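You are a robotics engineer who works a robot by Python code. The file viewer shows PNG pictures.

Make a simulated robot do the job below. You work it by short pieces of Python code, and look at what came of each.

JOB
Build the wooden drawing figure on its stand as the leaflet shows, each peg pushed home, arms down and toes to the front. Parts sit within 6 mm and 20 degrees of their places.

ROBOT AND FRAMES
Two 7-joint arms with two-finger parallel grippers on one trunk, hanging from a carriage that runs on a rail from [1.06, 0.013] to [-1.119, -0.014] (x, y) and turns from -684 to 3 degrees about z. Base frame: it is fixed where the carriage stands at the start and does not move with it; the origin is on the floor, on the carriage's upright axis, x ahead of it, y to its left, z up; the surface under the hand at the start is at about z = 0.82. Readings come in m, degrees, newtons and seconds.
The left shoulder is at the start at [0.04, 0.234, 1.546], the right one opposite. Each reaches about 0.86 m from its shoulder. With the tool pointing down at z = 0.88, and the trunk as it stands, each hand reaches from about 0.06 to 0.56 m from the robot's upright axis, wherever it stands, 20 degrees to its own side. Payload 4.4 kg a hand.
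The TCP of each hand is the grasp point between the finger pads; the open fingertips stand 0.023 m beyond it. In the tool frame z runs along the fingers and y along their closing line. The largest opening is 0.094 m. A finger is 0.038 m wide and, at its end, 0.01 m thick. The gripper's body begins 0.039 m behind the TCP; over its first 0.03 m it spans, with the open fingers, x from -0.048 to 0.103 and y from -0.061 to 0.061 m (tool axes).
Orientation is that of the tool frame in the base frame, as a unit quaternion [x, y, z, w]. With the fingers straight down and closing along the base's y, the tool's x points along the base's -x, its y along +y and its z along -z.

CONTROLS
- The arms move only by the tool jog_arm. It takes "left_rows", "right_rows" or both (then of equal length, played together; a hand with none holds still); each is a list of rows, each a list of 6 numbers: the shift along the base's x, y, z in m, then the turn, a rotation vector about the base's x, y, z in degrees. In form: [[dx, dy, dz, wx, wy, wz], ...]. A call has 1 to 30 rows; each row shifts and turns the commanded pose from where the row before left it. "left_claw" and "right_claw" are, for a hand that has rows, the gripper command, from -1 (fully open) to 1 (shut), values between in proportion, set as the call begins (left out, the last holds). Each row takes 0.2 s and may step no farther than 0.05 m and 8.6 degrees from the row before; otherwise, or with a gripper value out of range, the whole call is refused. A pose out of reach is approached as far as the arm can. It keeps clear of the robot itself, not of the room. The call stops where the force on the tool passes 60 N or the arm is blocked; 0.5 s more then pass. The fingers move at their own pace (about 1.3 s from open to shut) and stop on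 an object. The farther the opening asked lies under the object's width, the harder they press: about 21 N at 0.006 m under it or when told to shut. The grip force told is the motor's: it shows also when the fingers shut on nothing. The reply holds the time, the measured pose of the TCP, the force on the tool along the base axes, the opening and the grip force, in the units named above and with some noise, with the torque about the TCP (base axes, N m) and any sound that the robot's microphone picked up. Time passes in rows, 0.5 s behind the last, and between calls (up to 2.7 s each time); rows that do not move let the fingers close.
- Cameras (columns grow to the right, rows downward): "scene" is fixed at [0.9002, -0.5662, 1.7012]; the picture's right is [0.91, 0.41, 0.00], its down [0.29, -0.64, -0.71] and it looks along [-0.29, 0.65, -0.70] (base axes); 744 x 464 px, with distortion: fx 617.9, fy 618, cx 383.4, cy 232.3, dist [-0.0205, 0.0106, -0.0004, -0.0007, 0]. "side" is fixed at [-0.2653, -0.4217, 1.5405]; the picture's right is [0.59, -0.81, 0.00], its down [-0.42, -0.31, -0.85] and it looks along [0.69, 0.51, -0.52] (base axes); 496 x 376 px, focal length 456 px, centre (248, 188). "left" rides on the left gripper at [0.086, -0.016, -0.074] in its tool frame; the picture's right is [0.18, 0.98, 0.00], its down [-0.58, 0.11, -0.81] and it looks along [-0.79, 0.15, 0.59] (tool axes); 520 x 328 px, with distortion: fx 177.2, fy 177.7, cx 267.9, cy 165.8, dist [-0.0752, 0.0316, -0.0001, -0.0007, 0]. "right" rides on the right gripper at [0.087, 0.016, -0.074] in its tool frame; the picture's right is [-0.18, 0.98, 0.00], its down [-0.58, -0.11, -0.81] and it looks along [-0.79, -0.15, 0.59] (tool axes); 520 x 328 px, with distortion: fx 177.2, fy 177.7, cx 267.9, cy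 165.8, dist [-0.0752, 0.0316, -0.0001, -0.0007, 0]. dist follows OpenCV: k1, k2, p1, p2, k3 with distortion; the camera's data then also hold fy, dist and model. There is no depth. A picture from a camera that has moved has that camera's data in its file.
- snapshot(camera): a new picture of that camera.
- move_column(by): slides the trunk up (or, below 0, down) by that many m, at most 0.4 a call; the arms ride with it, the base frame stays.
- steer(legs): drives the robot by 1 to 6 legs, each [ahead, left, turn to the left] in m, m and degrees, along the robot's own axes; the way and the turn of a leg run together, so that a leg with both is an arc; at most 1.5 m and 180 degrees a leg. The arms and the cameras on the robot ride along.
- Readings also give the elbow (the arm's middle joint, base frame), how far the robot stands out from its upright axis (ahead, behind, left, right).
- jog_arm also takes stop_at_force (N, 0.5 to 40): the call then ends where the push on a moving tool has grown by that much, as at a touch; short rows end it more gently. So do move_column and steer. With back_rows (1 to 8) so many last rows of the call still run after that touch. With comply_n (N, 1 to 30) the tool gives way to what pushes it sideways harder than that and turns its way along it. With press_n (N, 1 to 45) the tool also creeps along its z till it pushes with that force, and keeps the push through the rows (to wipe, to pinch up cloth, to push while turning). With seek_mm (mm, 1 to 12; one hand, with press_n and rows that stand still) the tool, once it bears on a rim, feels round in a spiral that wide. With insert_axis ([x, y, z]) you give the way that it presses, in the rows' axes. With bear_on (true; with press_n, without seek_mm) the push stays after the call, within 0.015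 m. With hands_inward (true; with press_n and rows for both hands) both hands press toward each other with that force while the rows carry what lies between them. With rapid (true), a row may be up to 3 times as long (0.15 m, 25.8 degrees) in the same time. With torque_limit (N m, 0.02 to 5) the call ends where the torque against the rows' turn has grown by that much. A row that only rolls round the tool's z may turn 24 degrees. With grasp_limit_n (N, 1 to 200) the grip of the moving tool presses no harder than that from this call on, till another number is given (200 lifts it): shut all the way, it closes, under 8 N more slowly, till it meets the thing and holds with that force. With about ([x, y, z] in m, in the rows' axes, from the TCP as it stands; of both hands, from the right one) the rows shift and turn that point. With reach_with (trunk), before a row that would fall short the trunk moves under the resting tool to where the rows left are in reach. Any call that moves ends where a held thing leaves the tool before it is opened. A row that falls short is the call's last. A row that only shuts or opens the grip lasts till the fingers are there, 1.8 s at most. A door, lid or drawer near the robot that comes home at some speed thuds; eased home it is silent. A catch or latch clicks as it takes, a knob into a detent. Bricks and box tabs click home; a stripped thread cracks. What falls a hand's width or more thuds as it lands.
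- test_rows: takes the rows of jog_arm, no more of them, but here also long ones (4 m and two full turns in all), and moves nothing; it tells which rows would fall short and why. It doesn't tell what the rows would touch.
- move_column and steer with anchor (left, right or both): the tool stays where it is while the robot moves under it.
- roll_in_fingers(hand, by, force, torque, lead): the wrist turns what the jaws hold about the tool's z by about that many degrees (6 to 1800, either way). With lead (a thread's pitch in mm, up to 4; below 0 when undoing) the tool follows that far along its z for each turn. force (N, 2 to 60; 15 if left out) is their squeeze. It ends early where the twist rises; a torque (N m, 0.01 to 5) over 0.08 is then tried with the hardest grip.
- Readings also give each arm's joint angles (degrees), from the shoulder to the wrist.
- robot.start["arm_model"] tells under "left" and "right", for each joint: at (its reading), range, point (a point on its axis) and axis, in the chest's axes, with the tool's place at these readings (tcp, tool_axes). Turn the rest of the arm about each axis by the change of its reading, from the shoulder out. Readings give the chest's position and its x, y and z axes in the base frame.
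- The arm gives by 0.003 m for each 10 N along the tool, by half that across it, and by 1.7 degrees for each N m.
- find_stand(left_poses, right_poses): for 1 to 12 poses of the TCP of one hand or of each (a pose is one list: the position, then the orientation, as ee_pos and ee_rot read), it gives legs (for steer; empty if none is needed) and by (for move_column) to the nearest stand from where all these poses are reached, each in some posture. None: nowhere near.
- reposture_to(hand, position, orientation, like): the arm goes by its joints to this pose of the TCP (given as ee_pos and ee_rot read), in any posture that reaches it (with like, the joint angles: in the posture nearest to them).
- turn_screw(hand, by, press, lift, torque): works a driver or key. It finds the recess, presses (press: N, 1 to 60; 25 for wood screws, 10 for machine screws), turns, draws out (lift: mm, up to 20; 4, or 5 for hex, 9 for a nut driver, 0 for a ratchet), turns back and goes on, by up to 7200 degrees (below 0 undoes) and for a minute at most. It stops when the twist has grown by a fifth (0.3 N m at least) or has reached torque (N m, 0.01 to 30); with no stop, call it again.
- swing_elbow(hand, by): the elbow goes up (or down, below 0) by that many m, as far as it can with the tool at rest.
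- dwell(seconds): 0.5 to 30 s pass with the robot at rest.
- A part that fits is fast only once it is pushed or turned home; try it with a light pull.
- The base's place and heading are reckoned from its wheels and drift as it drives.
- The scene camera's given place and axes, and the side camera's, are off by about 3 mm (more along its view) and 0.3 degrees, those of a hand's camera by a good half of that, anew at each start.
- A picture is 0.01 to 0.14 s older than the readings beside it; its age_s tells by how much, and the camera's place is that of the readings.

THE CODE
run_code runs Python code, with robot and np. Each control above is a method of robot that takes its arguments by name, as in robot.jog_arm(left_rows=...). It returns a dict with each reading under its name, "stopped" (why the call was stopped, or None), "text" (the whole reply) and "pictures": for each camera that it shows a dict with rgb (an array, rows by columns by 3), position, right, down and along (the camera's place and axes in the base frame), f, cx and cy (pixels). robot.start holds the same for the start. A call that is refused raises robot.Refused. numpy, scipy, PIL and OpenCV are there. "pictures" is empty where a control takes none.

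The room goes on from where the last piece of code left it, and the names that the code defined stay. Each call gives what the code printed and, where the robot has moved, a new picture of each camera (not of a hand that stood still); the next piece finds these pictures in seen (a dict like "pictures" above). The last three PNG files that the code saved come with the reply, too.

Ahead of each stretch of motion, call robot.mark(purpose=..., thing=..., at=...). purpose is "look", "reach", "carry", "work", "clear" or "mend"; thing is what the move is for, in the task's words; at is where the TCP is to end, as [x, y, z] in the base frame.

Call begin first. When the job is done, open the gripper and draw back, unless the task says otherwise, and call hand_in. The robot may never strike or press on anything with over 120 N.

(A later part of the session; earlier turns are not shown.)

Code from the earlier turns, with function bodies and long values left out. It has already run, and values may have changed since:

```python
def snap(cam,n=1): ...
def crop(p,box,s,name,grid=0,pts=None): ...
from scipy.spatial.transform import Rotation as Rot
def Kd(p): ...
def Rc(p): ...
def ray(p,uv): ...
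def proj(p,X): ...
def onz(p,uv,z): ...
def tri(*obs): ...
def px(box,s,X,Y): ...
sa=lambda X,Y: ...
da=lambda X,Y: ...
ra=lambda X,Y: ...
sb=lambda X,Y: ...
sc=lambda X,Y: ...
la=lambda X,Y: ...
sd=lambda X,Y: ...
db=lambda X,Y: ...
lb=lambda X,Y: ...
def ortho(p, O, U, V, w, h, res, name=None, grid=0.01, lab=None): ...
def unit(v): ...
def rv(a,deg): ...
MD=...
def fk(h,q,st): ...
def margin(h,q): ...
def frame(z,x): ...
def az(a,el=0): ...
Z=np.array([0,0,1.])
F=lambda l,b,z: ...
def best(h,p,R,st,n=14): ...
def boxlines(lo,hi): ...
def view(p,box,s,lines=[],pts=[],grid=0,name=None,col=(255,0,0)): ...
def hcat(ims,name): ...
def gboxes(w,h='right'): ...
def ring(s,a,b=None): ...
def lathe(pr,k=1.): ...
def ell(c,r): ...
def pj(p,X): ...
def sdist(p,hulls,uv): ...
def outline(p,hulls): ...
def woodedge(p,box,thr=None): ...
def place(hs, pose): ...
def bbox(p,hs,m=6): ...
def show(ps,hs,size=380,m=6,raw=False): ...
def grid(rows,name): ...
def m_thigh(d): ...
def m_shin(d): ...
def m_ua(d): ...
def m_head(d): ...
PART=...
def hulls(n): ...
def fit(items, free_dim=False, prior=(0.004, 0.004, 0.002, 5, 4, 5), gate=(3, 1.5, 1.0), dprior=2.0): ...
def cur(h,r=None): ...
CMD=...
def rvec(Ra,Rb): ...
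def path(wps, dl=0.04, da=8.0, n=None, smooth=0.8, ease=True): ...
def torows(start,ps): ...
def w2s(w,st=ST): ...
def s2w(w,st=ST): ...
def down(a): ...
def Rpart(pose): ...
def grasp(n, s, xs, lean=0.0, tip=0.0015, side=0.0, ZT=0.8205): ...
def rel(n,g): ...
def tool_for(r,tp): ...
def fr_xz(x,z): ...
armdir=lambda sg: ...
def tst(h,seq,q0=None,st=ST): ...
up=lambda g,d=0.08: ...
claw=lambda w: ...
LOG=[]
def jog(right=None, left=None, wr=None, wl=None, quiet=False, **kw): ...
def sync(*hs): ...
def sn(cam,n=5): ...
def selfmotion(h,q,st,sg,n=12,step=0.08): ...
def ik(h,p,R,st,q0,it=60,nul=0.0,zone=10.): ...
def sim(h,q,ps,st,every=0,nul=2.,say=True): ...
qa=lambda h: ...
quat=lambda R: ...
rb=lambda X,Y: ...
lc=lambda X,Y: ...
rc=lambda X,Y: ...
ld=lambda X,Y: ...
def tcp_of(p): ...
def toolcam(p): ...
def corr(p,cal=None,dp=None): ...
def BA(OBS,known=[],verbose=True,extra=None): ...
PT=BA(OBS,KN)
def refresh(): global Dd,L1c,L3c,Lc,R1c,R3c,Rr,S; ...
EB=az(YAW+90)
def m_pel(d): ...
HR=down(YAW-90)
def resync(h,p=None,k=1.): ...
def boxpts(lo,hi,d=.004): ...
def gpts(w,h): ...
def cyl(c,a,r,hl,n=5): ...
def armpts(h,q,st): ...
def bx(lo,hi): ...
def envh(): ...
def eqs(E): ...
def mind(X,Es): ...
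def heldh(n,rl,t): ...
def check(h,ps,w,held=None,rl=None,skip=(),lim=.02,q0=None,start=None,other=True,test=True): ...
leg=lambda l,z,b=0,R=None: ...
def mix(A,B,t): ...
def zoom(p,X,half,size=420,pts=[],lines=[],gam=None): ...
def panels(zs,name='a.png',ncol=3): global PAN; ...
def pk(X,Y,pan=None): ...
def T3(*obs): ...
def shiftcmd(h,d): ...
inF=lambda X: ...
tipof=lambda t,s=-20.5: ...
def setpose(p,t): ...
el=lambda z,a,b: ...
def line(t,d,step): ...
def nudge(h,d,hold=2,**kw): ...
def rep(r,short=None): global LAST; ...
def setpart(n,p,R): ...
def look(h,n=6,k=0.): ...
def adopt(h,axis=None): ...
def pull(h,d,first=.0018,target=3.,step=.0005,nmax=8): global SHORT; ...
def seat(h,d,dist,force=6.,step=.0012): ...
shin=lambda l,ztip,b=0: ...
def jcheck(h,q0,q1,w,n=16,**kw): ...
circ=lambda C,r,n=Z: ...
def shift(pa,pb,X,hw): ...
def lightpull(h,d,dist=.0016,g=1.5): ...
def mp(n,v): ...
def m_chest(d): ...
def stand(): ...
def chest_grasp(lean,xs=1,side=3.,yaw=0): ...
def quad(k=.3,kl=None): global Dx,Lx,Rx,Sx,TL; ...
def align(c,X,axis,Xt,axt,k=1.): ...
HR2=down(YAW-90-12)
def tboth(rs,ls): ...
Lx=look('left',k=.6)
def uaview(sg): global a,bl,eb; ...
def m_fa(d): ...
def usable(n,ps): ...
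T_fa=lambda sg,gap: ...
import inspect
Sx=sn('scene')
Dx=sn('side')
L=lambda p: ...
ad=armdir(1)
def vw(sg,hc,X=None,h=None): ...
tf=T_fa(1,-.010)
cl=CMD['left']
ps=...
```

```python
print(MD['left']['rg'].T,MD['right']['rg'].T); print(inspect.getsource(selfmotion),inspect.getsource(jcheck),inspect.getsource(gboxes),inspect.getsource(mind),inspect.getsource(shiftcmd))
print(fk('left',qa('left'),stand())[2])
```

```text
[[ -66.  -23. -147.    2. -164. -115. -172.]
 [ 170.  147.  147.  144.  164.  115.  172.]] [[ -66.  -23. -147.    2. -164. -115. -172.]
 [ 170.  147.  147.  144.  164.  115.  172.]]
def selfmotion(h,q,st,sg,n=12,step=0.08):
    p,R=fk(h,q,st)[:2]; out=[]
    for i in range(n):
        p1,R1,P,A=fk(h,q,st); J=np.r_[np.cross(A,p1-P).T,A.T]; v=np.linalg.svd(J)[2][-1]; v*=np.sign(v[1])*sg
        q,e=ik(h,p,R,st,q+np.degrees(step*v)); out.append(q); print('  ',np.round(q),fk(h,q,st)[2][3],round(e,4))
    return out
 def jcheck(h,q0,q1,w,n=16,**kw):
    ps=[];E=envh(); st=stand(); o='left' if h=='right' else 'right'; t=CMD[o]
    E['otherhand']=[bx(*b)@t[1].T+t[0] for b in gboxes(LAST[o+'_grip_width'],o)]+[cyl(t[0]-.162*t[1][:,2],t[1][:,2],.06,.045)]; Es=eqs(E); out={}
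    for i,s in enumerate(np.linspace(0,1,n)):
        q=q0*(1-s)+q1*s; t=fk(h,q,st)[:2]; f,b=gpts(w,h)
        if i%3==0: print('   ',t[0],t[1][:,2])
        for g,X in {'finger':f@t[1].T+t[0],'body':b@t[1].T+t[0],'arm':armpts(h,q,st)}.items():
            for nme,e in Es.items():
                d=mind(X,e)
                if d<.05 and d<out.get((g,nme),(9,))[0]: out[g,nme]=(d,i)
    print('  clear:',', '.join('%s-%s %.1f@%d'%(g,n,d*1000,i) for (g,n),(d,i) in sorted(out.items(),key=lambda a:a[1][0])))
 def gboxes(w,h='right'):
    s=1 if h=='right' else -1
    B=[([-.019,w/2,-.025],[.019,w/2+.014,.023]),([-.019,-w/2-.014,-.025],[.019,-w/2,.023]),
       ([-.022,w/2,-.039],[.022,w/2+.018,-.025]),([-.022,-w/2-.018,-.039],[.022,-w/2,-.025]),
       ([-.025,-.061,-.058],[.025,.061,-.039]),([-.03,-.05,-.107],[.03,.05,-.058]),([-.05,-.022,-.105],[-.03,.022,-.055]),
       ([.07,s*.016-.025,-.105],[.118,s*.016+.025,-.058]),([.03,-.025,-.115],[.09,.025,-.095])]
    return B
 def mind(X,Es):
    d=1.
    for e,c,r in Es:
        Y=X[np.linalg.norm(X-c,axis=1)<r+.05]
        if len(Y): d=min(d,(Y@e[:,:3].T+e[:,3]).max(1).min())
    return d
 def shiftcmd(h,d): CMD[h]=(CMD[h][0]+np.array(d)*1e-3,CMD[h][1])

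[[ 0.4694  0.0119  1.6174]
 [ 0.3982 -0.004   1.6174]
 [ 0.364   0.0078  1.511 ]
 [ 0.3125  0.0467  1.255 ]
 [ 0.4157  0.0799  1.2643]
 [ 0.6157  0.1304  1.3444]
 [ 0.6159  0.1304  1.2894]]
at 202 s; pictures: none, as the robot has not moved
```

```python
E=envh(); Es=eqs(E)
def manifold(h,q,st,n=10,step=.15):
    p,R=fk(h,q,st)[:2]; out=[q]
    for sg in(1,-1):
        a=q.copy(); pv=None
        for i in range(n):
            p1,R1,P,A=fk(h,a,st); J=np.r_[np.cross(A,p1-P).T,A.T]; v=np.linalg.svd(J)[2][-1]
            v*=(np.sign(v[2])*sg if pv is None else np.sign(v@pv)); pv=v
            a,e=ik(h,p,R,st,a+np.degrees(step*v))
            if e>1e-3: break
            out=out+[a] if sg>0 else [a]+out
    return out
for DZ in(0,-.02,-.05):
  for lean,side in((5,0),(5,7),(5,11)):
    g=grasp('fa1',21,-1,lean,side=side,ZT=.821,tip=.0012); st=stand()
    q,e=ik('left',*g,st,np.array([25,-3,-78,25,35,-35,20.]))
    print('DZ',DZ,lean,side,round(e,4))
    for a in manifold('left',q,st,12,.15)[::3]:
        X=armpts('left',a,st); print('   ',np.round(a),np.round(fk('left',a,st)[2][3],3),' '.join('%s %.0f'%(n,1000*mind(X,Es[n])) for n in('leaflet','chest','ua1')))
DZ=0
```

```text
DZ 0 5 0 0.0015
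    [  32.  -10. -142.   12.  109.  -26.   11.] [0.44  0.181 1.293] leaflet 1 chest 1000 ua1 1000
    [  31.   -8. -125.   12.   90.  -28.   12.] [0.44  0.18  1.292] leaflet 1 chest 1000 ua1 1000
    [  29.   -8. -106.   12.   72.  -30.   11.] [0.439 0.179 1.292] leaflet 1 chest 1000 ua1 1000
    [ 27.  -7. -88.  12.  55. -32.  10.] [0.439 0.178 1.291] leaflet 1 chest 1000 ua1 1000
    [ 26.  -8. -75.  10.  44. -33.   7.] [0.444 0.178 1.292] leaflet 2 chest 1000 ua1 1000
    [ 27.  -9. -87.   9.  56. -31.   7.] [0.449 0.179 1.293] leaflet 2 chest 1000 ua1 1000
    [  28.   -9. -105.    9.   74.  -30.    8.] [0.448 0.178 1.292] leaflet 2 chest 1000 ua1 1000
    [  30.   -9. -124.    9.   92.  -28.    9.] [0.447 0.177 1.292] leaflet 2 chest 1000 ua1 1000
    [  31.  -10. -142.    9.  110.  -27.    8.] [0.446 0.176 1.291] leaflet 2 chest 1000 ua1 1000
DZ 0 5 7 0.0002
    [  31.  -12. -147.   11.   97.  -29.   26.] [0.453 0.178 1.293] leaflet 20 chest 1000 ua1 1000
    [  30.  -10. -129.   12.   79.  -31.   26.] [0.451 0.178 1.293] leaflet 20 chest 1000 ua1 1000
    [  29.   -9. -111.   12.   61.  -33.   25.] [0.451 0.177 1.292] leaflet 20 chest 1000 ua1 1000
    [ 27.  -9. -92.  12.  44. -34.  23.] [0.45  0.175 1.291] leaflet 20 chest 1000 ua1 1000
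    [ 26. -10. -79.  10.  33. -34.  20.] [0.455 0.176 1.292] leaflet 17 chest 1000 ua1 1000
    [ 27. -11. -91.   9.  45. -33.  21.] [0.46  0.176 1.293] leaflet 18 chest 1000 ua1 1000
    [  28.  -11. -110.    9.   62.  -32.   22.] [0.459 0.175 1.292] leaflet 19 chest 1000 ua1 1000
    [  29.  -11. -129.    9.   80.  -31.   24.] [0.459 0.174 1.292] leaflet 21 chest 1000 ua1 1000
    [  30.  -12. -147.    9.   98.  -29.   24.] [0.458 0.173 1.291] leaflet 21 chest 1000 ua1 1000
DZ 0 5 11 0.0008
    [  31.  -13. -147.   11.   89.  -31.   33.] [0.461 0.175 1.293] leaflet 27 chest 1000 ua1 1000
    [  30.  -11. -132.   12.   73.  -33.   33.] [0.458 0.176 1.293] leaflet 27 chest 1000 ua1 1000
    [  28.  -10. -113.   12.   56.  -35.   32.] [0.457 0.175 1.292] leaflet 26 chest 1000 ua1 1000
    [ 27. -10. -95.  12.  38. -36.  30.] [0.457 0.173 1.291] leaflet 24 chest 1000 ua1 1000
    [ 25. -11. -81.  10.  27. -36.  27.] [0.462 0.174 1.292] leaflet 22 chest 1000 ua1 1000
    [ 26. -12. -94.   9.  39. -35.  28.] [0.467 0.174 1.293] leaflet 23 chest 1000 ua1 1000
    [  28.  -12. -113.    9.   57.  -34.   30.] [0.466 0.172 1.292] leaflet 24 chest 1000 ua1 1000
    [  29.  -12. -131.    9.   74.  -33.   31.] [0.465 0.172 1.292] leaflet 25 chest 1000 ua1 1000
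    [  30.  -13. -147.    9.   90.  -31.   31.] [0.464 0.171 1.291] leaflet 25 chest 1000 ua1 1000
DZ -0.02 5 0 0.0
    [  42.   -5. -147.   35.   90.  -24.   38.] [0.395 0.23  1.303] leaflet -2 chest 1000 ua1 1000
    [  40.   -2. -135.   35.   79.  -28.   38.] [0.385 0.22  1.296] leaflet -3 chest 1000 ua1 1000
    [  35.    1. -117.   35.   64.  -33.   34.] [0.374 0.202 1.284] leaflet -1 chest 1000 ua1 1000
    [ 30.   3. -97.  35.  50. -39.  28.] [0.371 0.18  1.271] leaflet -1 chest 1000 ua1 1000
    [ 25.   2. -78.  35.  36. -43.  21.] [0.377 0.158 1.259] leaflet -2 chest 1000 ua1 1000
    [ 20.   0. -58.  35.  23. -46.  13.] [0.391 0.139 1.25 ] leaflet -2 chest 1000 ua1 1000
    [ 15.  -3. -39.  35.   9. -48.   5.] [0.412 0.124 1.244] leaflet -2 chest 1000 ua1 1000
    [ 13.  -8. -20.  35.  -4. -48.  -4.] [0.437 0.116 1.243] leaflet 1 chest 1000 ua1 1000
    [ 12. -14.  -0.  35. -18. -47. -13.] [0.463 0.116 1.247] leaflet -1 chest 1000 ua1 69
DZ -0.02 5 7 0.0
    [  42.   -6. -147.   36.   76.  -30.   52.] [0.405 0.23  1.303] leaflet 8 chest 1000 ua1 1000
    [  40.   -4. -139.   36.   69.  -33.   50.] [0.397 0.223 1.298] leaflet 6 chest 1000 ua1 1000
    [  36.   -1. -120.   36.   55.  -38.   45.] [0.384 0.204 1.285] leaflet 6 chest 1000 ua1 1000
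    [  30.    1. -101.   36.   41.  -43.   38.] [0.38  0.182 1.271] leaflet 6 chest 1000 ua1 1000
    [ 25.   1. -81.  36.  27. -47.  31.] [0.385 0.159 1.259] leaflet 8 chest 1000 ua1 1000
    [ 19.  -0. -62.  36.  14. -49.  22.] [0.398 0.138 1.249] leaflet 11 chest 1000 ua1 1000
    [ 15.  -4. -43.  36.   0. -50.  14.] [0.419 0.121 1.244] leaflet 12 chest 1000 ua1 1000
    [ 12.  -9. -23.  36. -14. -49.   5.] [0.444 0.111 1.243] leaflet 11 chest 1000 ua1 69
    [ 10. -14.  -4.  36. -27. -47.  -3.] [0.471 0.11  1.247] leaflet 14 chest 1000 ua1 54
DZ -0.02 5 11 0.0
    [  41.   -7. -147.   35.   71.  -34.   56.] [0.413 0.228 1.302] leaflet 16 chest 1000 ua1 1000
    [  40.   -6. -140.   35.   66.  -36.   55.] [0.406 0.222 1.297] leaflet 15 chest 1000 ua1 1000
    [  36.   -2. -121.   35.   51.  -41.   49.] [0.393 0.204 1.284] leaflet 14 chest 1000 ua1 1000
    [  30.    0. -102.   35.   37.  -46.   42.] [0.388 0.182 1.271] leaflet 14 chest 1000 ua1 1000
    [ 25.   0. -83.  35.  23. -49.  35.] [0.392 0.159 1.259] leaflet 19 chest 1000 ua1 1000
    [ 19.  -1. -64.  35.   9. -51.  27.] [0.404 0.138 1.25 ] leaflet 22 chest 1000 ua1 1000
    [ 15.  -5. -44.  35.  -5. -51.  18.] [0.424 0.121 1.244] leaflet 19 chest 1000 ua1 1000
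    [ 12.  -9. -25.  35. -19. -50.  10.] [0.448 0.111 1.243] leaflet 19 chest 1000 ua1 62
    [ 10. -15.  -6.  35. -33. -47.   2.] [0.475 0.109 1.247] leaflet 22 chest 1000 ua1 45
DZ -0.05 5 0 0.0001
    [  49.   -2. -147.   50.   75.  -25.   56.] [0.367 0.262 1.303] leaflet -0 chest 1000 ua1 1000
    [  46.    2. -135.   50.   67.  -31.   52.] [0.35  0.246 1.291] leaflet -1 chest 1000 ua1 1000
    [  40.    7. -117.   50.   56.  -39.   45.] [0.332 0.216 1.27 ] leaflet -2 chest 1000 ua1 1000
    [ 32.   9. -98.  50.  45. -45.  36.] [0.327 0.183 1.249] leaflet -1 chest 1000 ua1 1000
    [ 25.   9. -79.  50.  33. -51.  27.] [0.336 0.149 1.23 ] leaflet -3 chest 1000 ua1 1000
    [ 18.   6. -60.  50.  22. -55.  18.] [0.357 0.118 1.214] leaflet -1 chest 1000 ua1 1000
    [ 12.   1. -41.  50.  10. -57.   7.] [0.389 0.095 1.205] leaflet -2 chest 1000 ua1 1000
    [  7.  -6. -23.  50.  -2. -58.  -3.] [0.428 0.081 1.203] leaflet 1 chest 1000 ua1 69
    [  6. -13.  -4.  50. -15. -56. -14.] [0.469 0.08  1.208] leaflet -0 chest 40 ua1 32
DZ -0.05 5 7 0.0
    [  49.   -3. -147.   50.   67.  -33.   65.] [0.378 0.262 1.302] leaflet -1 chest 1000 ua1 1000
    [  46.    0. -138.   50.   60.  -37.   61.] [0.363 0.249 1.292] leaflet -0 chest 1000 ua1 1000
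    [  40.    5. -119.   50.   49.  -44.   53.] [0.344 0.22  1.27 ] leaflet -1 chest 1000 ua1 1000
    [  33.    7. -100.   50.   37.  -50.   44.] [0.337 0.186 1.249] leaflet -1 chest 1000 ua1 1000
    [ 25.   8. -81.  50.  25. -55.  35.] [0.345 0.151 1.229] leaflet 1 chest 1000 ua1 1000
    [ 18.   5. -62.  50.  14. -58.  25.] [0.365 0.119 1.214] leaflet 7 chest 1000 ua1 1000
    [ 11.   0. -44.  50.   1. -59.  14.] [0.396 0.094 1.204] leaflet 12 chest 1000 ua1 1000
    [  7.  -6. -26.  50. -11. -58.   4.] [0.434 0.078 1.202] leaflet 11 chest 1000 ua1 57
    [  4. -14.  -7.  50. -23. -56.  -7.] [0.476 0.074 1.208] leaflet 16 chest 34 ua1 31
DZ -0.05 5 11 0.0
    [  48.   -4. -147.   50.   64.  -37.   67.] [0.386 0.26  1.3  ] leaflet 8 chest 1000 ua1 1000
    [  46.   -1. -139.   50.   58.  -41.   64.] [0.373 0.25  1.291] leaflet 5 chest 1000 ua1 1000
    [  40.    4. -120.   50.   46.  -48.   56.] [0.352 0.221 1.27 ] leaflet 3 chest 1000 ua1 1000
    [  33.    6. -101.   50.   34.  -54.   47.] [0.345 0.187 1.248] leaflet 6 chest 1000 ua1 1000
    [ 25.   7. -83.  50.  22. -58.  38.] [0.351 0.153 1.229] leaflet 13 chest 1000 ua1 1000
    [ 18.   4. -64.  50.   9. -60.  28.] [0.371 0.12  1.214] leaflet 17 chest 1000 ua1 1000
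    [ 11.  -0. -46.  50.  -3. -60.  18.] [0.401 0.094 1.205] leaflet 20 chest 1000 ua1 1000
    [  7.  -7. -27.  50. -16. -59.   8.] [0.439 0.077 1.203] leaflet 20 chest 1000 ua1 50
    [  4. -14.  -9.  50. -29. -55.  -2.] [0.48  0.072 1.208] leaflet 25 chest 30 ua1 26
at 202 s; pictures: none, as the robot has not moved
```

```python
import time
def clr(h,ps,w,q0,start,Es,held=None,rl=None):
    st=stand(); q=q0; out={}; prev=start; f,b=gpts(w,h); err=0; Q=[]
    for i,t1 in enumerate(ps):
        q,e=ik(h,*t1,st,q,30,.3); err=max(err,e); Q.append(q)
        for t in(((prev[0]+t1[0])/2,mix(prev[1],t1[1],.5)),t1):
            G={'finger':f@t[1].T+t[0],'body':b@t[1].T+t[0]}
            if t is t1: G['arm']=armpts(h,q,st)
            if held: G['part']=np.vstack(heldh(held,rl,t))[::2]
            for g,X in G.items():
                for n,e in Es.items():
                    d=mind(X,e)
                    if d<out.get((g,n),(.06,))[0]: out[g,n]=(d,i)
        prev=t1
    return out,Q,err
def sayc(o,lim=.045): print('  ',', '.join('%s-%s %.0f@%d'%(g,n,d*1000,i) for (g,n),(d,i) in sorted(o.items(),key=lambda a:a[1][0]) if d<lim))
E=envh(); EsL=eqs({n:E[n] for n in E if n not in('bag','sweater','head','fa1','fa2','ua2')})
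gF1=grasp('fa1',21,-1,6,side=10,ZT=.821,tip=.001); g=gF1; bk=lambda d:(g[0]-g[1][:,2]*d,g[1])
print(g[0],np.round(g[1],2),rel('fa1',g)[0])
pa=bk(.03)
for v1,v2,v3 in[((.60,.27,1.19),(.57,.345,1.08),(.52,.345,.94)),((.59,.28,1.18),(.56,.34,1.07),(.515,.34,.93))]:
    t0=time.time()
    pl=path([cl,(cl[0]+[0,.01,.022],cl[1]),(np.array(v1),mix(cl[1],g[1],.4)),(np.array(v2),mix(cl[1],g[1],.8)),(np.array(v3),g[1]),pa],dl=.04)
    o,Q,err=clr('left',pl+[bk(.015),g],.028,qa('left'),cl,EsL); print(len(pl),err,np.round(Q[-1]),time.time()-t0); sayc(o)
    print(robot.test_rows(left_rows=torows(cl,pl+[bk(.015),g]))['text'])
qg=Q[-1]
rl1=rel('fa1',g); tA=tool_for(rl1,T_fa(-1,.009)); print(tA[0],np.round(tA[1],2))
for q in Q: print(np.round(q),np.round(fk('left',q,stand())[2][3],3))
```

```text
[0.4879 0.3394 0.8494] [[-0.28 -0.95 -0.16]
 [-0.96  0.27  0.08]
 [-0.03  0.17 -0.98]] [ 0.0209 -0.      0.0176]
14 2.0940293359488028e-05 [ 25.  -8. -83.  16.  28. -38.  29.] 0.1676332950592041
   finger-table 1@15, finger-chest 8@0, arm-leaflet 19@14, finger-ua1 21@0, finger-leaflet 24@15, body-leaflet 27@13
every row is in reach
14 2.080539003705452e-05 [ 25.  -8. -83.  16.  27. -38.  29.] 0.17508959770202637
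   finger-table 1@15, finger-chest 8@0, arm-leaflet 19@13, finger-ua1 21@0, finger-leaflet 24@15, body-leaflet 27@13
every row is in reach
[0.5236 0.1164 1.039 ] [[ 0.35  0.14  0.92]
 [ 0.05 -0.99  0.13]
 [ 0.93 -0.   -0.36]]
[  12.   15.  -83.  127.   15. -114.   73.] [0.317 0.061 1.256]
[  16.   14.  -81.  126.   19. -113.   71.] [0.313 0.088 1.263]
[  21.   14.  -80.  122.   23. -111.   68.] [0.306 0.115 1.273]
[  25.   14.  -78.  117.   26. -109.   65.] [0.302 0.139 1.283]
[  27.   14.  -78.  112.   27. -105.   61.] [0.299 0.153 1.291]
[  28.   15.  -79.  106.   27. -100.   57.] [0.296 0.159 1.294]
[ 29.  14. -80.  99.  26. -95.  54.] [0.297 0.162 1.296]
[ 29.  14. -81.  91.  25. -89.  50.] [0.302 0.165 1.296]
[ 29.  13. -82.  85.  24. -83.  48.] [0.306 0.163 1.294]
[ 28.  12. -83.  78.  23. -77.  46.] [0.312 0.159 1.29 ]
[ 27.  11. -83.  70.  22. -71.  44.] [0.322 0.156 1.286]
[ 26.   9. -84.  60.  22. -64.  42.] [0.338 0.154 1.282]
[ 25.   5. -84.  49.  22. -56.  39.] [0.358 0.154 1.279]
[ 25.   3. -84.  42.  23. -51.  37.] [0.373 0.155 1.278]
[ 25.  -0. -84.  33.  24. -46.  35.] [0.396 0.159 1.279]
[ 25.  -8. -83.  16.  27. -38.  29.] [0.442 0.169 1.286]
at 202 s; pictures: scene, side
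```

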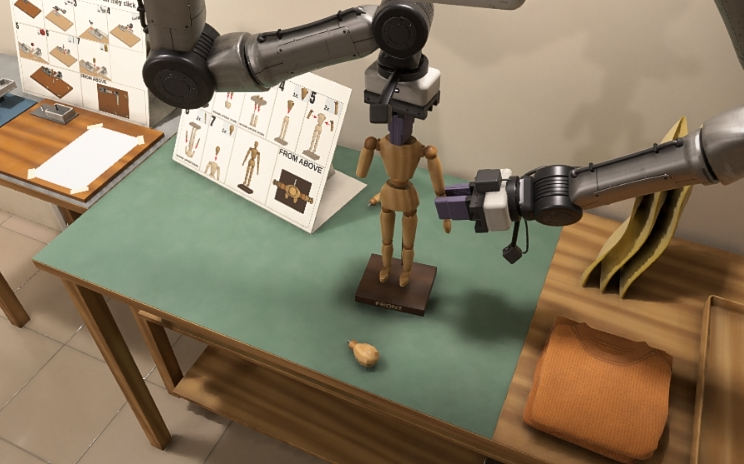

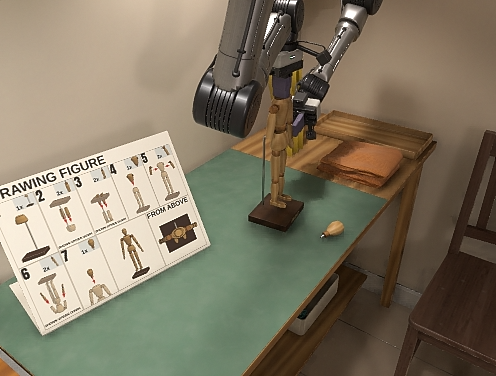

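```python
PART['fa1'][1][5]=3.
rl1=rel('fa1',g); tA=tool_for(rl1,T_fa(-1,.009))
print(np.round(HR,2)); cr=CMD['right']; print(cr[0],np.round(cr[1],2))
EsR=eqs({n:E[n] for n in E if n not in('leaflet','head','fa1')})
hp=np.array([.6168,.1315,1.1865])
for name,Rh in(('HR',HR),('HR2',HR2),('z20',Rot.from_euler('z',-20,degrees=True).as_matrix()@HR2),('z+30',Rot.from_euler('z',30,degrees=True).as_matrix()@HR2),('z+90',Rot.from_euler('z',100,degrees=True).as_matrix()@HR2)):
    r0=(cr[0]-cr[1][:,2]*.035,cr[1])
    pr=path([cr,r0,(np.array([.76,.14,1.14]),mix(cr[1],Rh,.35)),(np.array([.69,.135,1.21]),mix(cr[1],Rh,.75)),(hp+[.005,0,.016],mix(cr[1],Rh,.97)),(hp,Rh)],dl=.035,smooth=.7)
    o,Q,err=clr('right',pr,.03,qa('right'),cr,EsR); print(name,len(pr),round(err,4),np.round(Q[-1]),np.round(np.array([fk('right',q,stand())[2][3] for q in Q]).max(0),3),np.round(fk('right',Q[-1],stand())[2][3],3),min(margin('right',q) for q in Q)); sayc(o)
    print(robot.test_rows(right_rows=torows(cr,pr))['text'])
```

```text
[[ 0.14 -0.99 -0.  ]
 [-0.99 -0.14 -0.  ]
 [ 0.    0.   -1.  ]]
[0.7042 0.146  1.0525] [[ 0.29  0.18 -0.94]
 [ 0.04 -0.98 -0.17]
 [-0.96  0.01 -0.29]]
HR 17 0.0 [ -20.    7.  -56.  129.  -14. -111.   54.] [1.164 0.156 1.403] [ 0.899 -0.008  1.259] 0.949176995891662
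   finger-chest 5@16, finger-fa2 7@0, finger-ua2 12@0, finger-ua1 19@16, finger-pel 41@0
right hand would fall short: row 13, 14, 15, 16, 17 (row 13: the arm would meet the other arm; short by 0.004 m and 2.0 degrees; no clear posture reaches the last pose from here; with reach_with the robot looks for a place from which the rows are in reach)
HR2 18 0.0 [ -27.    1.  -49.  129.  -21. -108.   56.] [1.163 0.156 1.402] [ 0.874 -0.056  1.275] 0.8281897849419977
   finger-chest 5@17, finger-fa2 7@0, finger-ua2 12@0, finger-ua1 18@17, finger-pel 41@0
right hand would fall short: row 14, 15, 16, 17, 18 (row 14: the arm would meet the other arm; short by 0.009 m and 4.0 degrees; no clear posture reaches the last pose from here; with reach_with the robot looks for a place from which the rows are in reach)
z20 19 0.0 [ -39.  -10.  -40.  129.  -31. -100.   59.] [1.159 0.156 1.4  ] [ 0.816 -0.126  1.318] 1.0337680505251967
   finger-chest 5@18, finger-fa2 7@0, finger-ua2 12@0, finger-ua1 16@18, finger-pel 42@0
right hand would fall short: row 15, 16, 17, 18, 19 (row 15: the arm would meet the other arm; short by 0.009 m and 4.0 degrees; no clear posture reaches the last pose from here; with reach_with the robot looks for a place from which the rows are in reach)
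z+30 15 0.0 [  -8.   14.  -67.  129.   -2. -113.   53.] [1.163 0.156 1.405] [0.923 0.074 1.248] 0.6324461129320014
   finger-chest 5@14, finger-fa2 7@0, finger-ua2 12@0, finger-ua1 18@14, finger-pel 41@0
right hand would fall short: row 12, 13, 14, 15 (row 12: the arm would meet the other arm; short by 0.014 m and 5.0 degrees; no clear posture reaches the last pose from here; with reach_with the robot looks for a place from which the rows are in reach)
z+90 12 0.0 [  40.   15. -111.  129.   33.  -98.   36.] [1.14  0.343 1.42 ] [0.871 0.336 1.327] 1.5913442159277054
   finger-chest 5@11, finger-fa2 7@0, finger-ua2 12@0, finger-ua1 22@11, finger-pel 41@0
right hand would fall short: row 10, 11, 12 (row 10: the arm would meet the other arm; short by 0.028 m and 7.0 degrees; no clear posture reaches the last pose from here; with reach_with the robot looks for a place from which the rows are in reach)
at 202 s; pictures: scene, side
```

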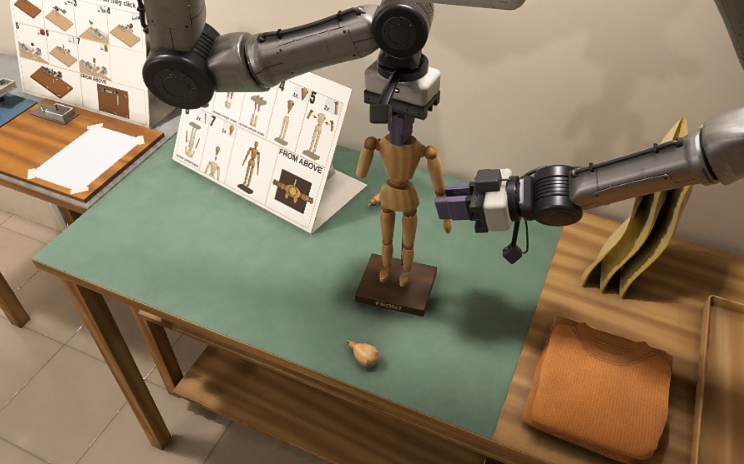

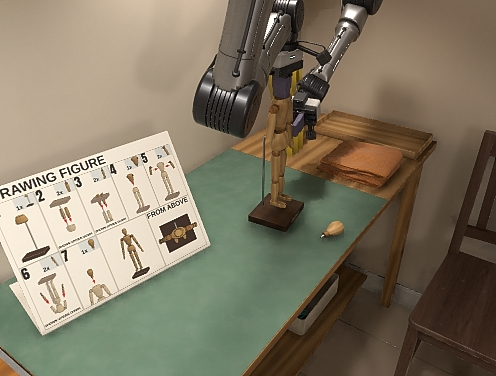

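```python
ex=np.array([l['right_elbow'] for l in LOG if 'right_elbow' in l]) if 'right_elbow' in LOG[-1] else None
print([k for k in LOG[-1] if 'elbow' in k], None if ex is None else ex[np.argsort(-ex[:,0])[:3]])
Rh=Rot.from_euler('z',8,degrees=True).as_matrix()@HR
r0=(cr[0]-cr[1][:,2]*.035,cr[1])
pr=path([cr,r0,(np.array([.75,.14,1.14]),mix(cr[1],Rh,.35)),(np.array([.69,.135,1.21]),mix(cr[1],Rh,.75)),(hp+[.005,0,.016],mix(cr[1],Rh,.97)),(hp,Rh)],dl=.035,smooth=.7)
o,QR,err=clr('right',pr,.03,qa('right'),cr,EsR); sayc(o); print(np.round(QR[-1]))
E2={n:E[n] for n in E if n not in('bag','sweater','head','fa1','fa2','ua2','table','wall','shA','shB')}
E2['rhand']=[bx(*b)@Rh.T+hp for b in gboxes(0,'right')]+[cyl(hp+.162*Z,Z,.06,.045)]; Es2=eqs(E2)
am=armdir(-1); pre=(tA[0]+am*.012,tA[1])
def mk(x,**kw):
    W=[g,(bk(.03)[0]+[.004,0,0],g[1])]
    for k,(p,m) in enumerate((((.52,.30,.97),.15),((.52,.22,1.0),.6))):
        W.append((np.array(p)+x[6*k:6*k+3]*.03,Rot.from_rotvec(x[6*k+3:6*k+6]*.2).as_matrix()@mix(g[1],tA[1],m)))
    return W+[pre,tA]
def cost(x):
    W=mk(x); ps=path(W,dl=.035,smooth=.7)
    o,Q,err=clr('left',ps[1:-2],.016,qg,ps[0],Es2,'fa1',rl1)
    Ln=sum(max(np.linalg.norm(a[0]-b[0])/.035,np.linalg.norm(rvec(a[1],b[1]))/8) for a,b in zip(W[:-1],W[1:]))
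    return sum(max(0,.032-d)**2*1e4 for d,i in o.values())+.12*Ln+err*500,o
rng=np.random.default_rng(0); x=np.zeros(12); best,o=cost(x); sayc(o); t0=time.time(); n=0
while time.time()-t0<50:
    y=x+rng.normal(size=12)*rng.choice([.2,.5,1.])*(rng.random(12)<.5); cy,oy=cost(y); n+=1
    if cy<best: best,x,o=cy,y,oy
print(n,best,np.round(x,2)); sayc(o); xC=x
```

```text
['left_elbow', 'right_elbow'] [[1.0895 0.1605 1.3284]
 [1.0895 0.1605 1.3284]
 [1.0894 0.154  1.3257]]
   finger-chest 5@15, finger-fa2 7@0, finger-ua2 12@0, finger-ua1 18@15, finger-pel 41@0
[ -14.   11.  -61.  129.   -8. -113.   55.]
   arm-leaflet -1@8, body-leaflet 14@8, part-ua1 26@15, part-pel 31@15, part-thB 34@15, finger-pel 35@15, finger-ua1 37@15, body-chest 37@11, finger-thB 38@15, body-ua1 39@12, finger-leaflet 40@0, body-rod 42@7
172 2.7379619334640886 [ 1.63  2.    1.6  -0.3   1.23  2.22 -0.47 -0.2   0.13 -0.12  1.67  2.7 ]
   part-ua1 28@17, arm-leaflet 28@0, body-chest 32@15, body-leaflet 32@11, part-pel 32@17, body-ua1 34@16, part-thB 36@17, finger-ua1 36@17, finger-pel 37@17, finger-thB 39@17, body-rod 40@11, finger-leaflet 41@0
at 202 s; pictures: none, as the robot has not moved
```

```python
D=corr(Dx)
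def hit(p,u,v,z):
    d=np.array(p['along'])+np.array(p['right'])*(u-p['cx'])/p['f']+np.array(p['down'])*(v-p['cy'])/p['f']; o=np.array(p['position']); return o+d*(z-o[2])/d[2]
print(hit(D,436,143,.82),hit(D,430,262,0),hit(D,380,243,0))
print(np.round(np.array([fk('right',q,stand())[2][3] for q in QR]),3))
```

```text
[ 1.3278 -0.0868  0.82  ] [ 1.7267 -0.1097  0.    ] [1.7249 0.1568 0.    ]
[[1.1   0.156 1.338]
 [1.119 0.153 1.355]
 [1.133 0.148 1.368]
 [1.144 0.142 1.38 ]
 [1.152 0.134 1.39 ]
 [1.158 0.126 1.397]
 [1.157 0.119 1.394]
 [1.149 0.111 1.382]
 [1.135 0.102 1.366]
 [1.115 0.091 1.346]
 [1.089 0.08  1.323]
 [1.054 0.068 1.3  ]
 [1.011 0.057 1.277]
 [0.965 0.048 1.261]
 [0.925 0.039 1.253]
 [0.913 0.033 1.252]]
at 202 s; pictures: none, as the robot has not moved
```

```python
SHORT=None
robot.mark(purpose='clear',thing='far forearm',at=[float(x) for x in r0[0]])
r=jog(right=[cr],wr=.031)
l0=(cl[0]+[0,.006,.02],cl[1])
r=jog(right=line(cr,r0[0]-cr[0],.018),left=[(cl[0]+[0,0,.009],cl[1]),l0],grasp_limit_n=200)
print(r['text'][-200:])
cr=CMD['right']; cl=CMD['left']
pr=path([cr,(np.array([.75,.14,1.14]),mix(cr[1],Rh,.35)),(np.array([.69,.135,1.21]),mix(cr[1],Rh,.75)),(hp+[.005,0,.016],mix(cr[1],Rh,.97)),(hp,Rh)],dl=.035,smooth=.7)
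pl=path([cl,(np.array((.59,.28,1.18)),mix(cl[1],g[1],.4)),(np.array((.56,.34,1.07)),mix(cl[1],g[1],.8)),(np.array((.518,.34,.93)),g[1]),pa],dl=.04,n=len(pr))
print(len(pr),len(pl)); tboth(pr,pl)
o,Q,err=clr('left',pl,.028,qa('left'),cl,EsL); sayc(o)
o,Q,err=clr('right',pr,.03,qa('right'),cr,EsR); sayc(o)
```

```text
l pos [0.6173, 0.1313, 1.1826] F [0.12, 0.05, 16.71] T [-0.06, 0.08, 0.01] w 0.0 16.5 q [10, 16, -84, 126, 13, -111, 72] elb [0.312, 0.048, 1.255]
r pos [0.7014, 0.1472, 1.052] F [-0.1, -0.52, 0.11] T [0.0, 0.03, 0.01] w 0.0315 0.1 q [0, 44, -78, 94, -21, 25, 26] elb [1.089, 0.154, 1.326]
   time_s: 203.0; left_still pressing with: 16; chest position: [0.6356, 0.0095, 1.6174]; stops so far: 1
right meas-cmd mm [-2.7682  1.1595 -0.4849] deg [-0.3024  0.3198 -0.2546]
l pos [0.6142, 0.1398, 1.1995] F [-1.5, 0.4, 0.4] T [-0.02, -0.01, -0.02] w 0.0 16.3 q [11, 15, -82, 128, 14, -114, 72] elb [0.317, 0.055, 1.256]
r pos [0.7355, 0.1533, 1.0618] F [-0.3, 0.5, -1.1] T [0.01, -0.03, 0.03] w 0.0315 0.0 q [-2, 49, -76, 96, -20, 28, 26] elb [1.11, 0.155, 1.347]
   time_s: 203.9; chest position: [0.6355, 0.0092, 1.6173]; stops so far: 1
right meas-cmd mm [-1.5622  1.1634 -0.972 ] deg [-0.3024  0.3198 -0.2546]
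left meas-cmd mm [-3.1  2.5 -3.1] deg [-0.0054 -0.162  -0.0102]
95, 102.5]
stands out: [0.267, 0.094, 0.374, 0.573]
chest position: [0.6355, 0.0092, 1.6173]
chest axes: [[-0.2173, 0.9761, -0.0001], [-0.9761, -0.2173, 0.0002], [0.0001, 0.0001, 1.0]]
stops so far: 1
15 15
every row is in reach
   finger-chest 15@1, arm-leaflet 19@14, body-leaflet 27@14, finger-table 30@14, finger-ua1 30@0, finger-leaflet 33@14
   finger-chest 5@14, finger-ua1 18@14, finger-ua2 19@14, finger-fa2 26@0
at 204 s; pictures: scene, right, left, side
```

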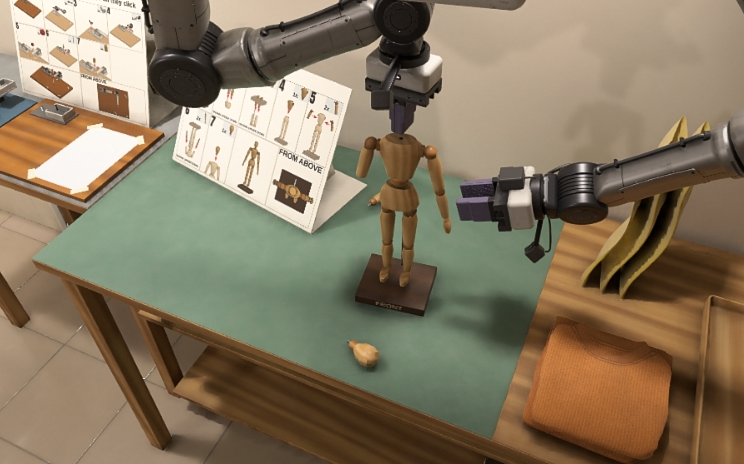

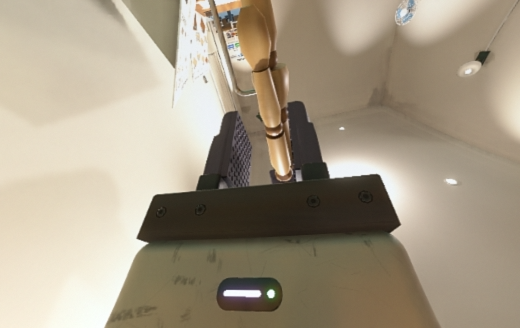

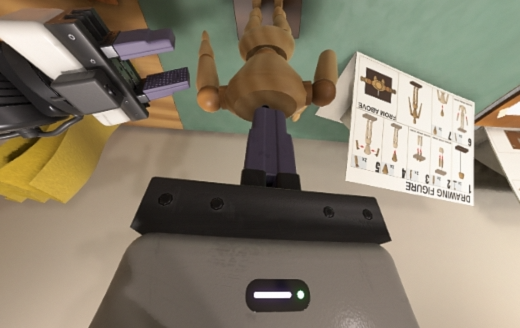

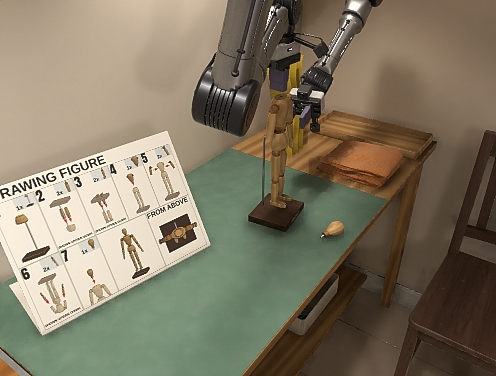

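```python
_=look('left',k=.8); _=look('right',k=.5)
cr=CMD['right']; cl=CMD['left']; pa=(bk(.034)[0]+[.004,0,0],g[1]); hp=np.array([.6168,.1315,1.1875])
pr=path([cr,(np.array([.75,.14,1.14]),mix(cr[1],Rh,.35)),(np.array([.69,.135,1.21]),mix(cr[1],Rh,.75)),(hp+[.005,0,.016],mix(cr[1],Rh,.97)),(hp,Rh)],dl=.035,smooth=.7)
pl=path([cl,(np.array((.59,.28,1.19)),mix(cl[1],g[1],.4)),(np.array((.56,.34,1.07)),mix(cl[1],g[1],.8)),(np.array((.52,.34,.93)),g[1]),pa],dl=.04,n=len(pr))
o,Q,err=clr('left',pl,.028,qa('left'),cl,EsL); sayc(o)
robot.mark(purpose='reach',thing='near forearm (left hand); right hand to the chest to hold the figure',at=[float(x) for x in gF1[0]])
r=jog(right=pr,left=pl,wr=0.,wl=.028)
print(r['text'][-150:])
quad(k=.4,kl=.4)
L=lambda p,n='fa1':outline(corr(p),hulls(n))
X=mp('fa1',[30,0,0]); pts=[mp('fa1',[s,0,0]) for s in(-18,0,21,50,80)]
panels([zoom(Lx,X,70,500,pts=pts,lines=L(Lx)),zoom(Sx,PT['lfTR'],60,500),zoom(Dx,PT['lfTR'],50,500)],ncol=3)
```

```text
left offset mm [-3.   1.4 -3.3] deg [-0.03 -0.21 -0.02]
right offset mm [-1.9  0.9  0.3] deg [-0.3   0.29 -0.29]
   finger-chest 15@1, arm-leaflet 21@14, finger-ua1 28@0, body-leaflet 30@14, finger-table 34@14, finger-leaflet 37@14
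l pos [0.4979, 0.3349, 0.8793] F [-0.6, 0.7, 0.5] T [0.0, 0.01, 0.02] w 0.0281 0.1 q [23, 3, -78, 43, 18, -53, 35] elb [0.382, 0.147, 1.274]
r pos [0.6142, 0.1301, 1.1867] F [-0.7, 0.0, -0.4] T [-0.01, -0.01, 0.0] w 0.0 16.2 q [-14, 10, -62, 128, -8, -113, 55] elb [0.91, 0.033, 1.251]
   time_s: 207.4; chest position: [0.6356, 0.0094, 1.6173]; stops so far: 1
right meas-cmd mm [-2.6 -1.4 -0.8] deg [ 0.0228 -0.1605 -0.1003]
left meas-cmd mm [ 0.6488 -1.7489 -3.5781] deg [-0.0506 -0.1033 -0.0789]
]
chest position: [0.6356, 0.0094, 1.6173]
chest axes: [[-0.2173, 0.9761, 0.0001], [-0.9761, -0.2173, 0.0001], [0.0001, -0.0001, 1.0]]
stops so far: 1
right offset mm [-2.7 -0.5 -0. ] deg [-0.03 -0.21 -0.06]
left offset mm [ 0.7 -2.2 -2.7] deg [-0.11 -0.08 -0.03]
at 207 s; pictures: scene, right, left, side, a.png
```

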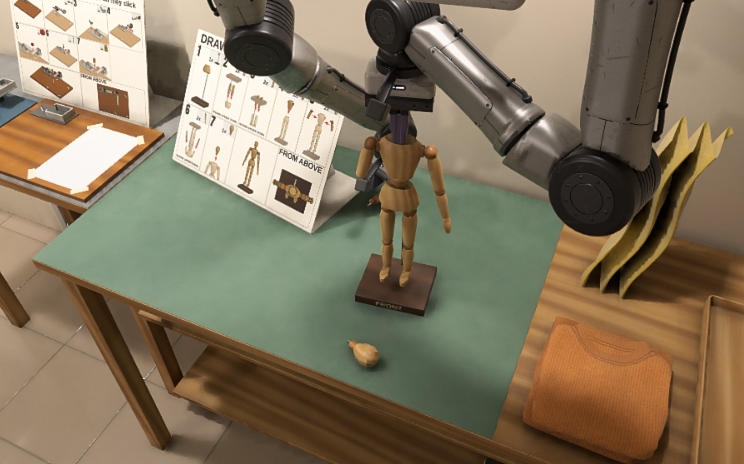

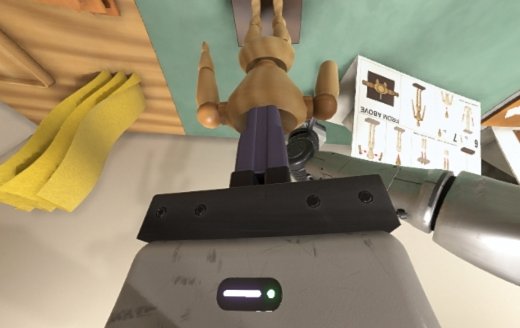

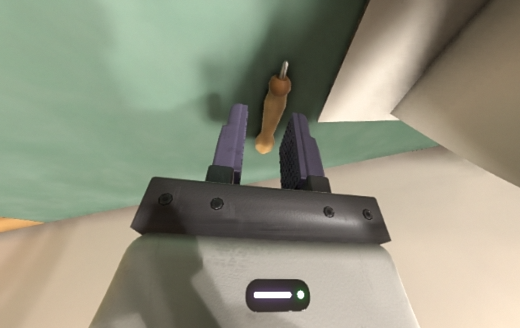

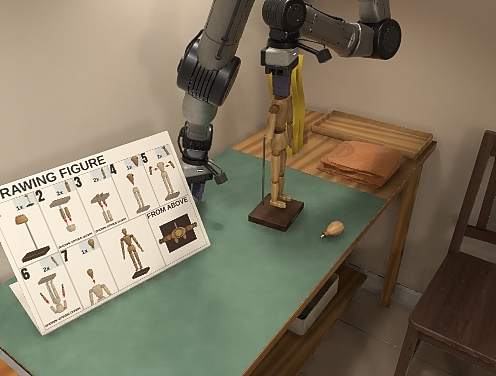

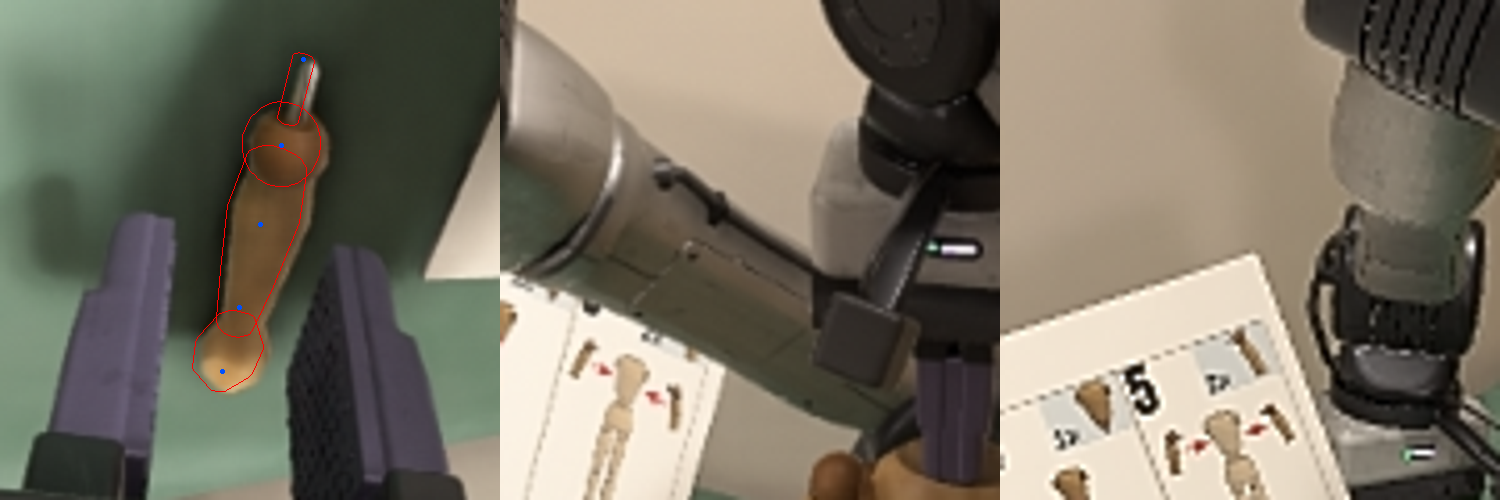

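```python
Lx=look('left',k=.7)
PART['fa1'][1][2]=.8305; PART['fa1'][1][4]=-3.
fit({'fa1':[corr(Lx)]},prior=(.004,.004,.0005,5,1,3),gate=(4,2,1.2))
gF1=grasp('fa1',21,-1,5.5,side=9,ZT=.821,tip=.001); g=gF1; print(g[0],rel('fa1',g)[0]*1000,CMD['left'][0],cur('left')[0])
cl=CMD['left']; ps=path([cl,bk(.014),g],dl=.012)
o,Q,err=clr('left',ps,.028,qa('left'),cl,EsL); sayc(o); print(np.round(Q[-1]),len(ps)); print(robot.test_rows(left_rows=torows(cl,ps))['text'])
pts=[mp('fa1',[s,0,0]) for s in(-18,0,21,50,80)]
panels([zoom(Lx,X,70,700,pts=pts,lines=L(Lx))],ncol=3)
```

```text
left offset mm [ 0.4 -1.3 -1.6] deg [-0.07 -0.05 -0.02]
fa1 [ 0.4781  0.3201  0.8327 75.0338 -4.8089 13.2396]
fa [ 8.0675  6.6569  8.3881  7.0095  5.3987 88.7217] rms 0.4839902904455482
[0.4862 0.3394 0.8487] [20.9033  0.     15.96  ] [0.4978 0.3348 0.8807] [0.4979 0.3349 0.8793]
   finger-table 1@3, arm-leaflet 18@3, finger-leaflet 22@3, body-leaflet 29@0
[ 25. -10. -75.  10.  26. -36.  23.] 4
every row is in reach
at 207 s; pictures: scene, side, a.png
```

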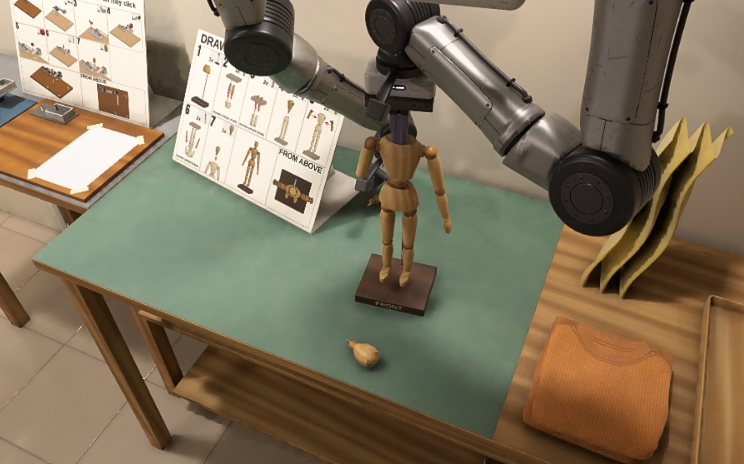

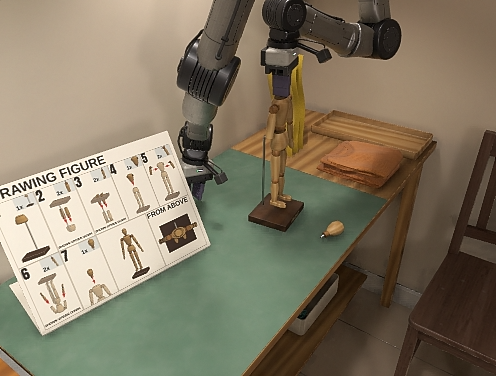

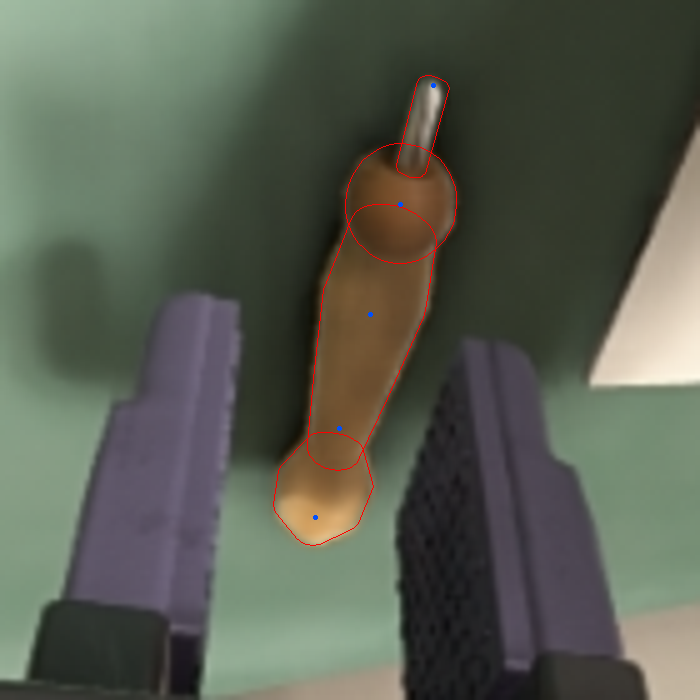

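```python
r=jog(left=ps,stop_at_force=4); print(r['text'][-200:])
Lx=look('left')
panels([zoom(Lx,CMD['left'][0]-Z*.015,100,700,pts=pts,lines=L(Lx)),zoom(sn('side'),PT['lfTR'],50,700)],ncol=3)
```

```text
l pos [0.4866, 0.3382, 0.8492] F [0.5, 0.6, -0.6] T [0.0, 0.03, -0.05] w 0.0281 0.1 q [25, -10, -76, 12, 25, -36, 24] elb [0.456, 0.174, 1.292]
r pos [0.6156, 0.1295, 1.1871] F [0.2, 0.7, -0.3] T [-0.02, 0.03, 0.05] w 0.0 16.4 q [-14, 10, -62, 129, -8, -113, 55] elb [0.911, 0.034, 1.251]
   time_s: 209.5; chest position: [0.6356, 0.0093, 1.6179]; stops so far: 1
left meas-cmd mm [ 0.4333 -1.1895  0.5454] deg [0.2958 0.2442 0.0294]
0095, 102.4]
stands out: [0.4, 0.106, 0.301, 0.356]
chest position: [0.6356, 0.0093, 1.6179]
chest axes: [[-0.2173, 0.9761, -0.0001], [-0.9761, -0.2173, 0.0001], [0.0001, 0.0001, 1.0]]
stops so far: 1
left offset mm [ 1.1 -0.8  0.7] deg [ 0.3   0.17 -0.01]
at 209 s; pictures: scene, left, side, a.png
```

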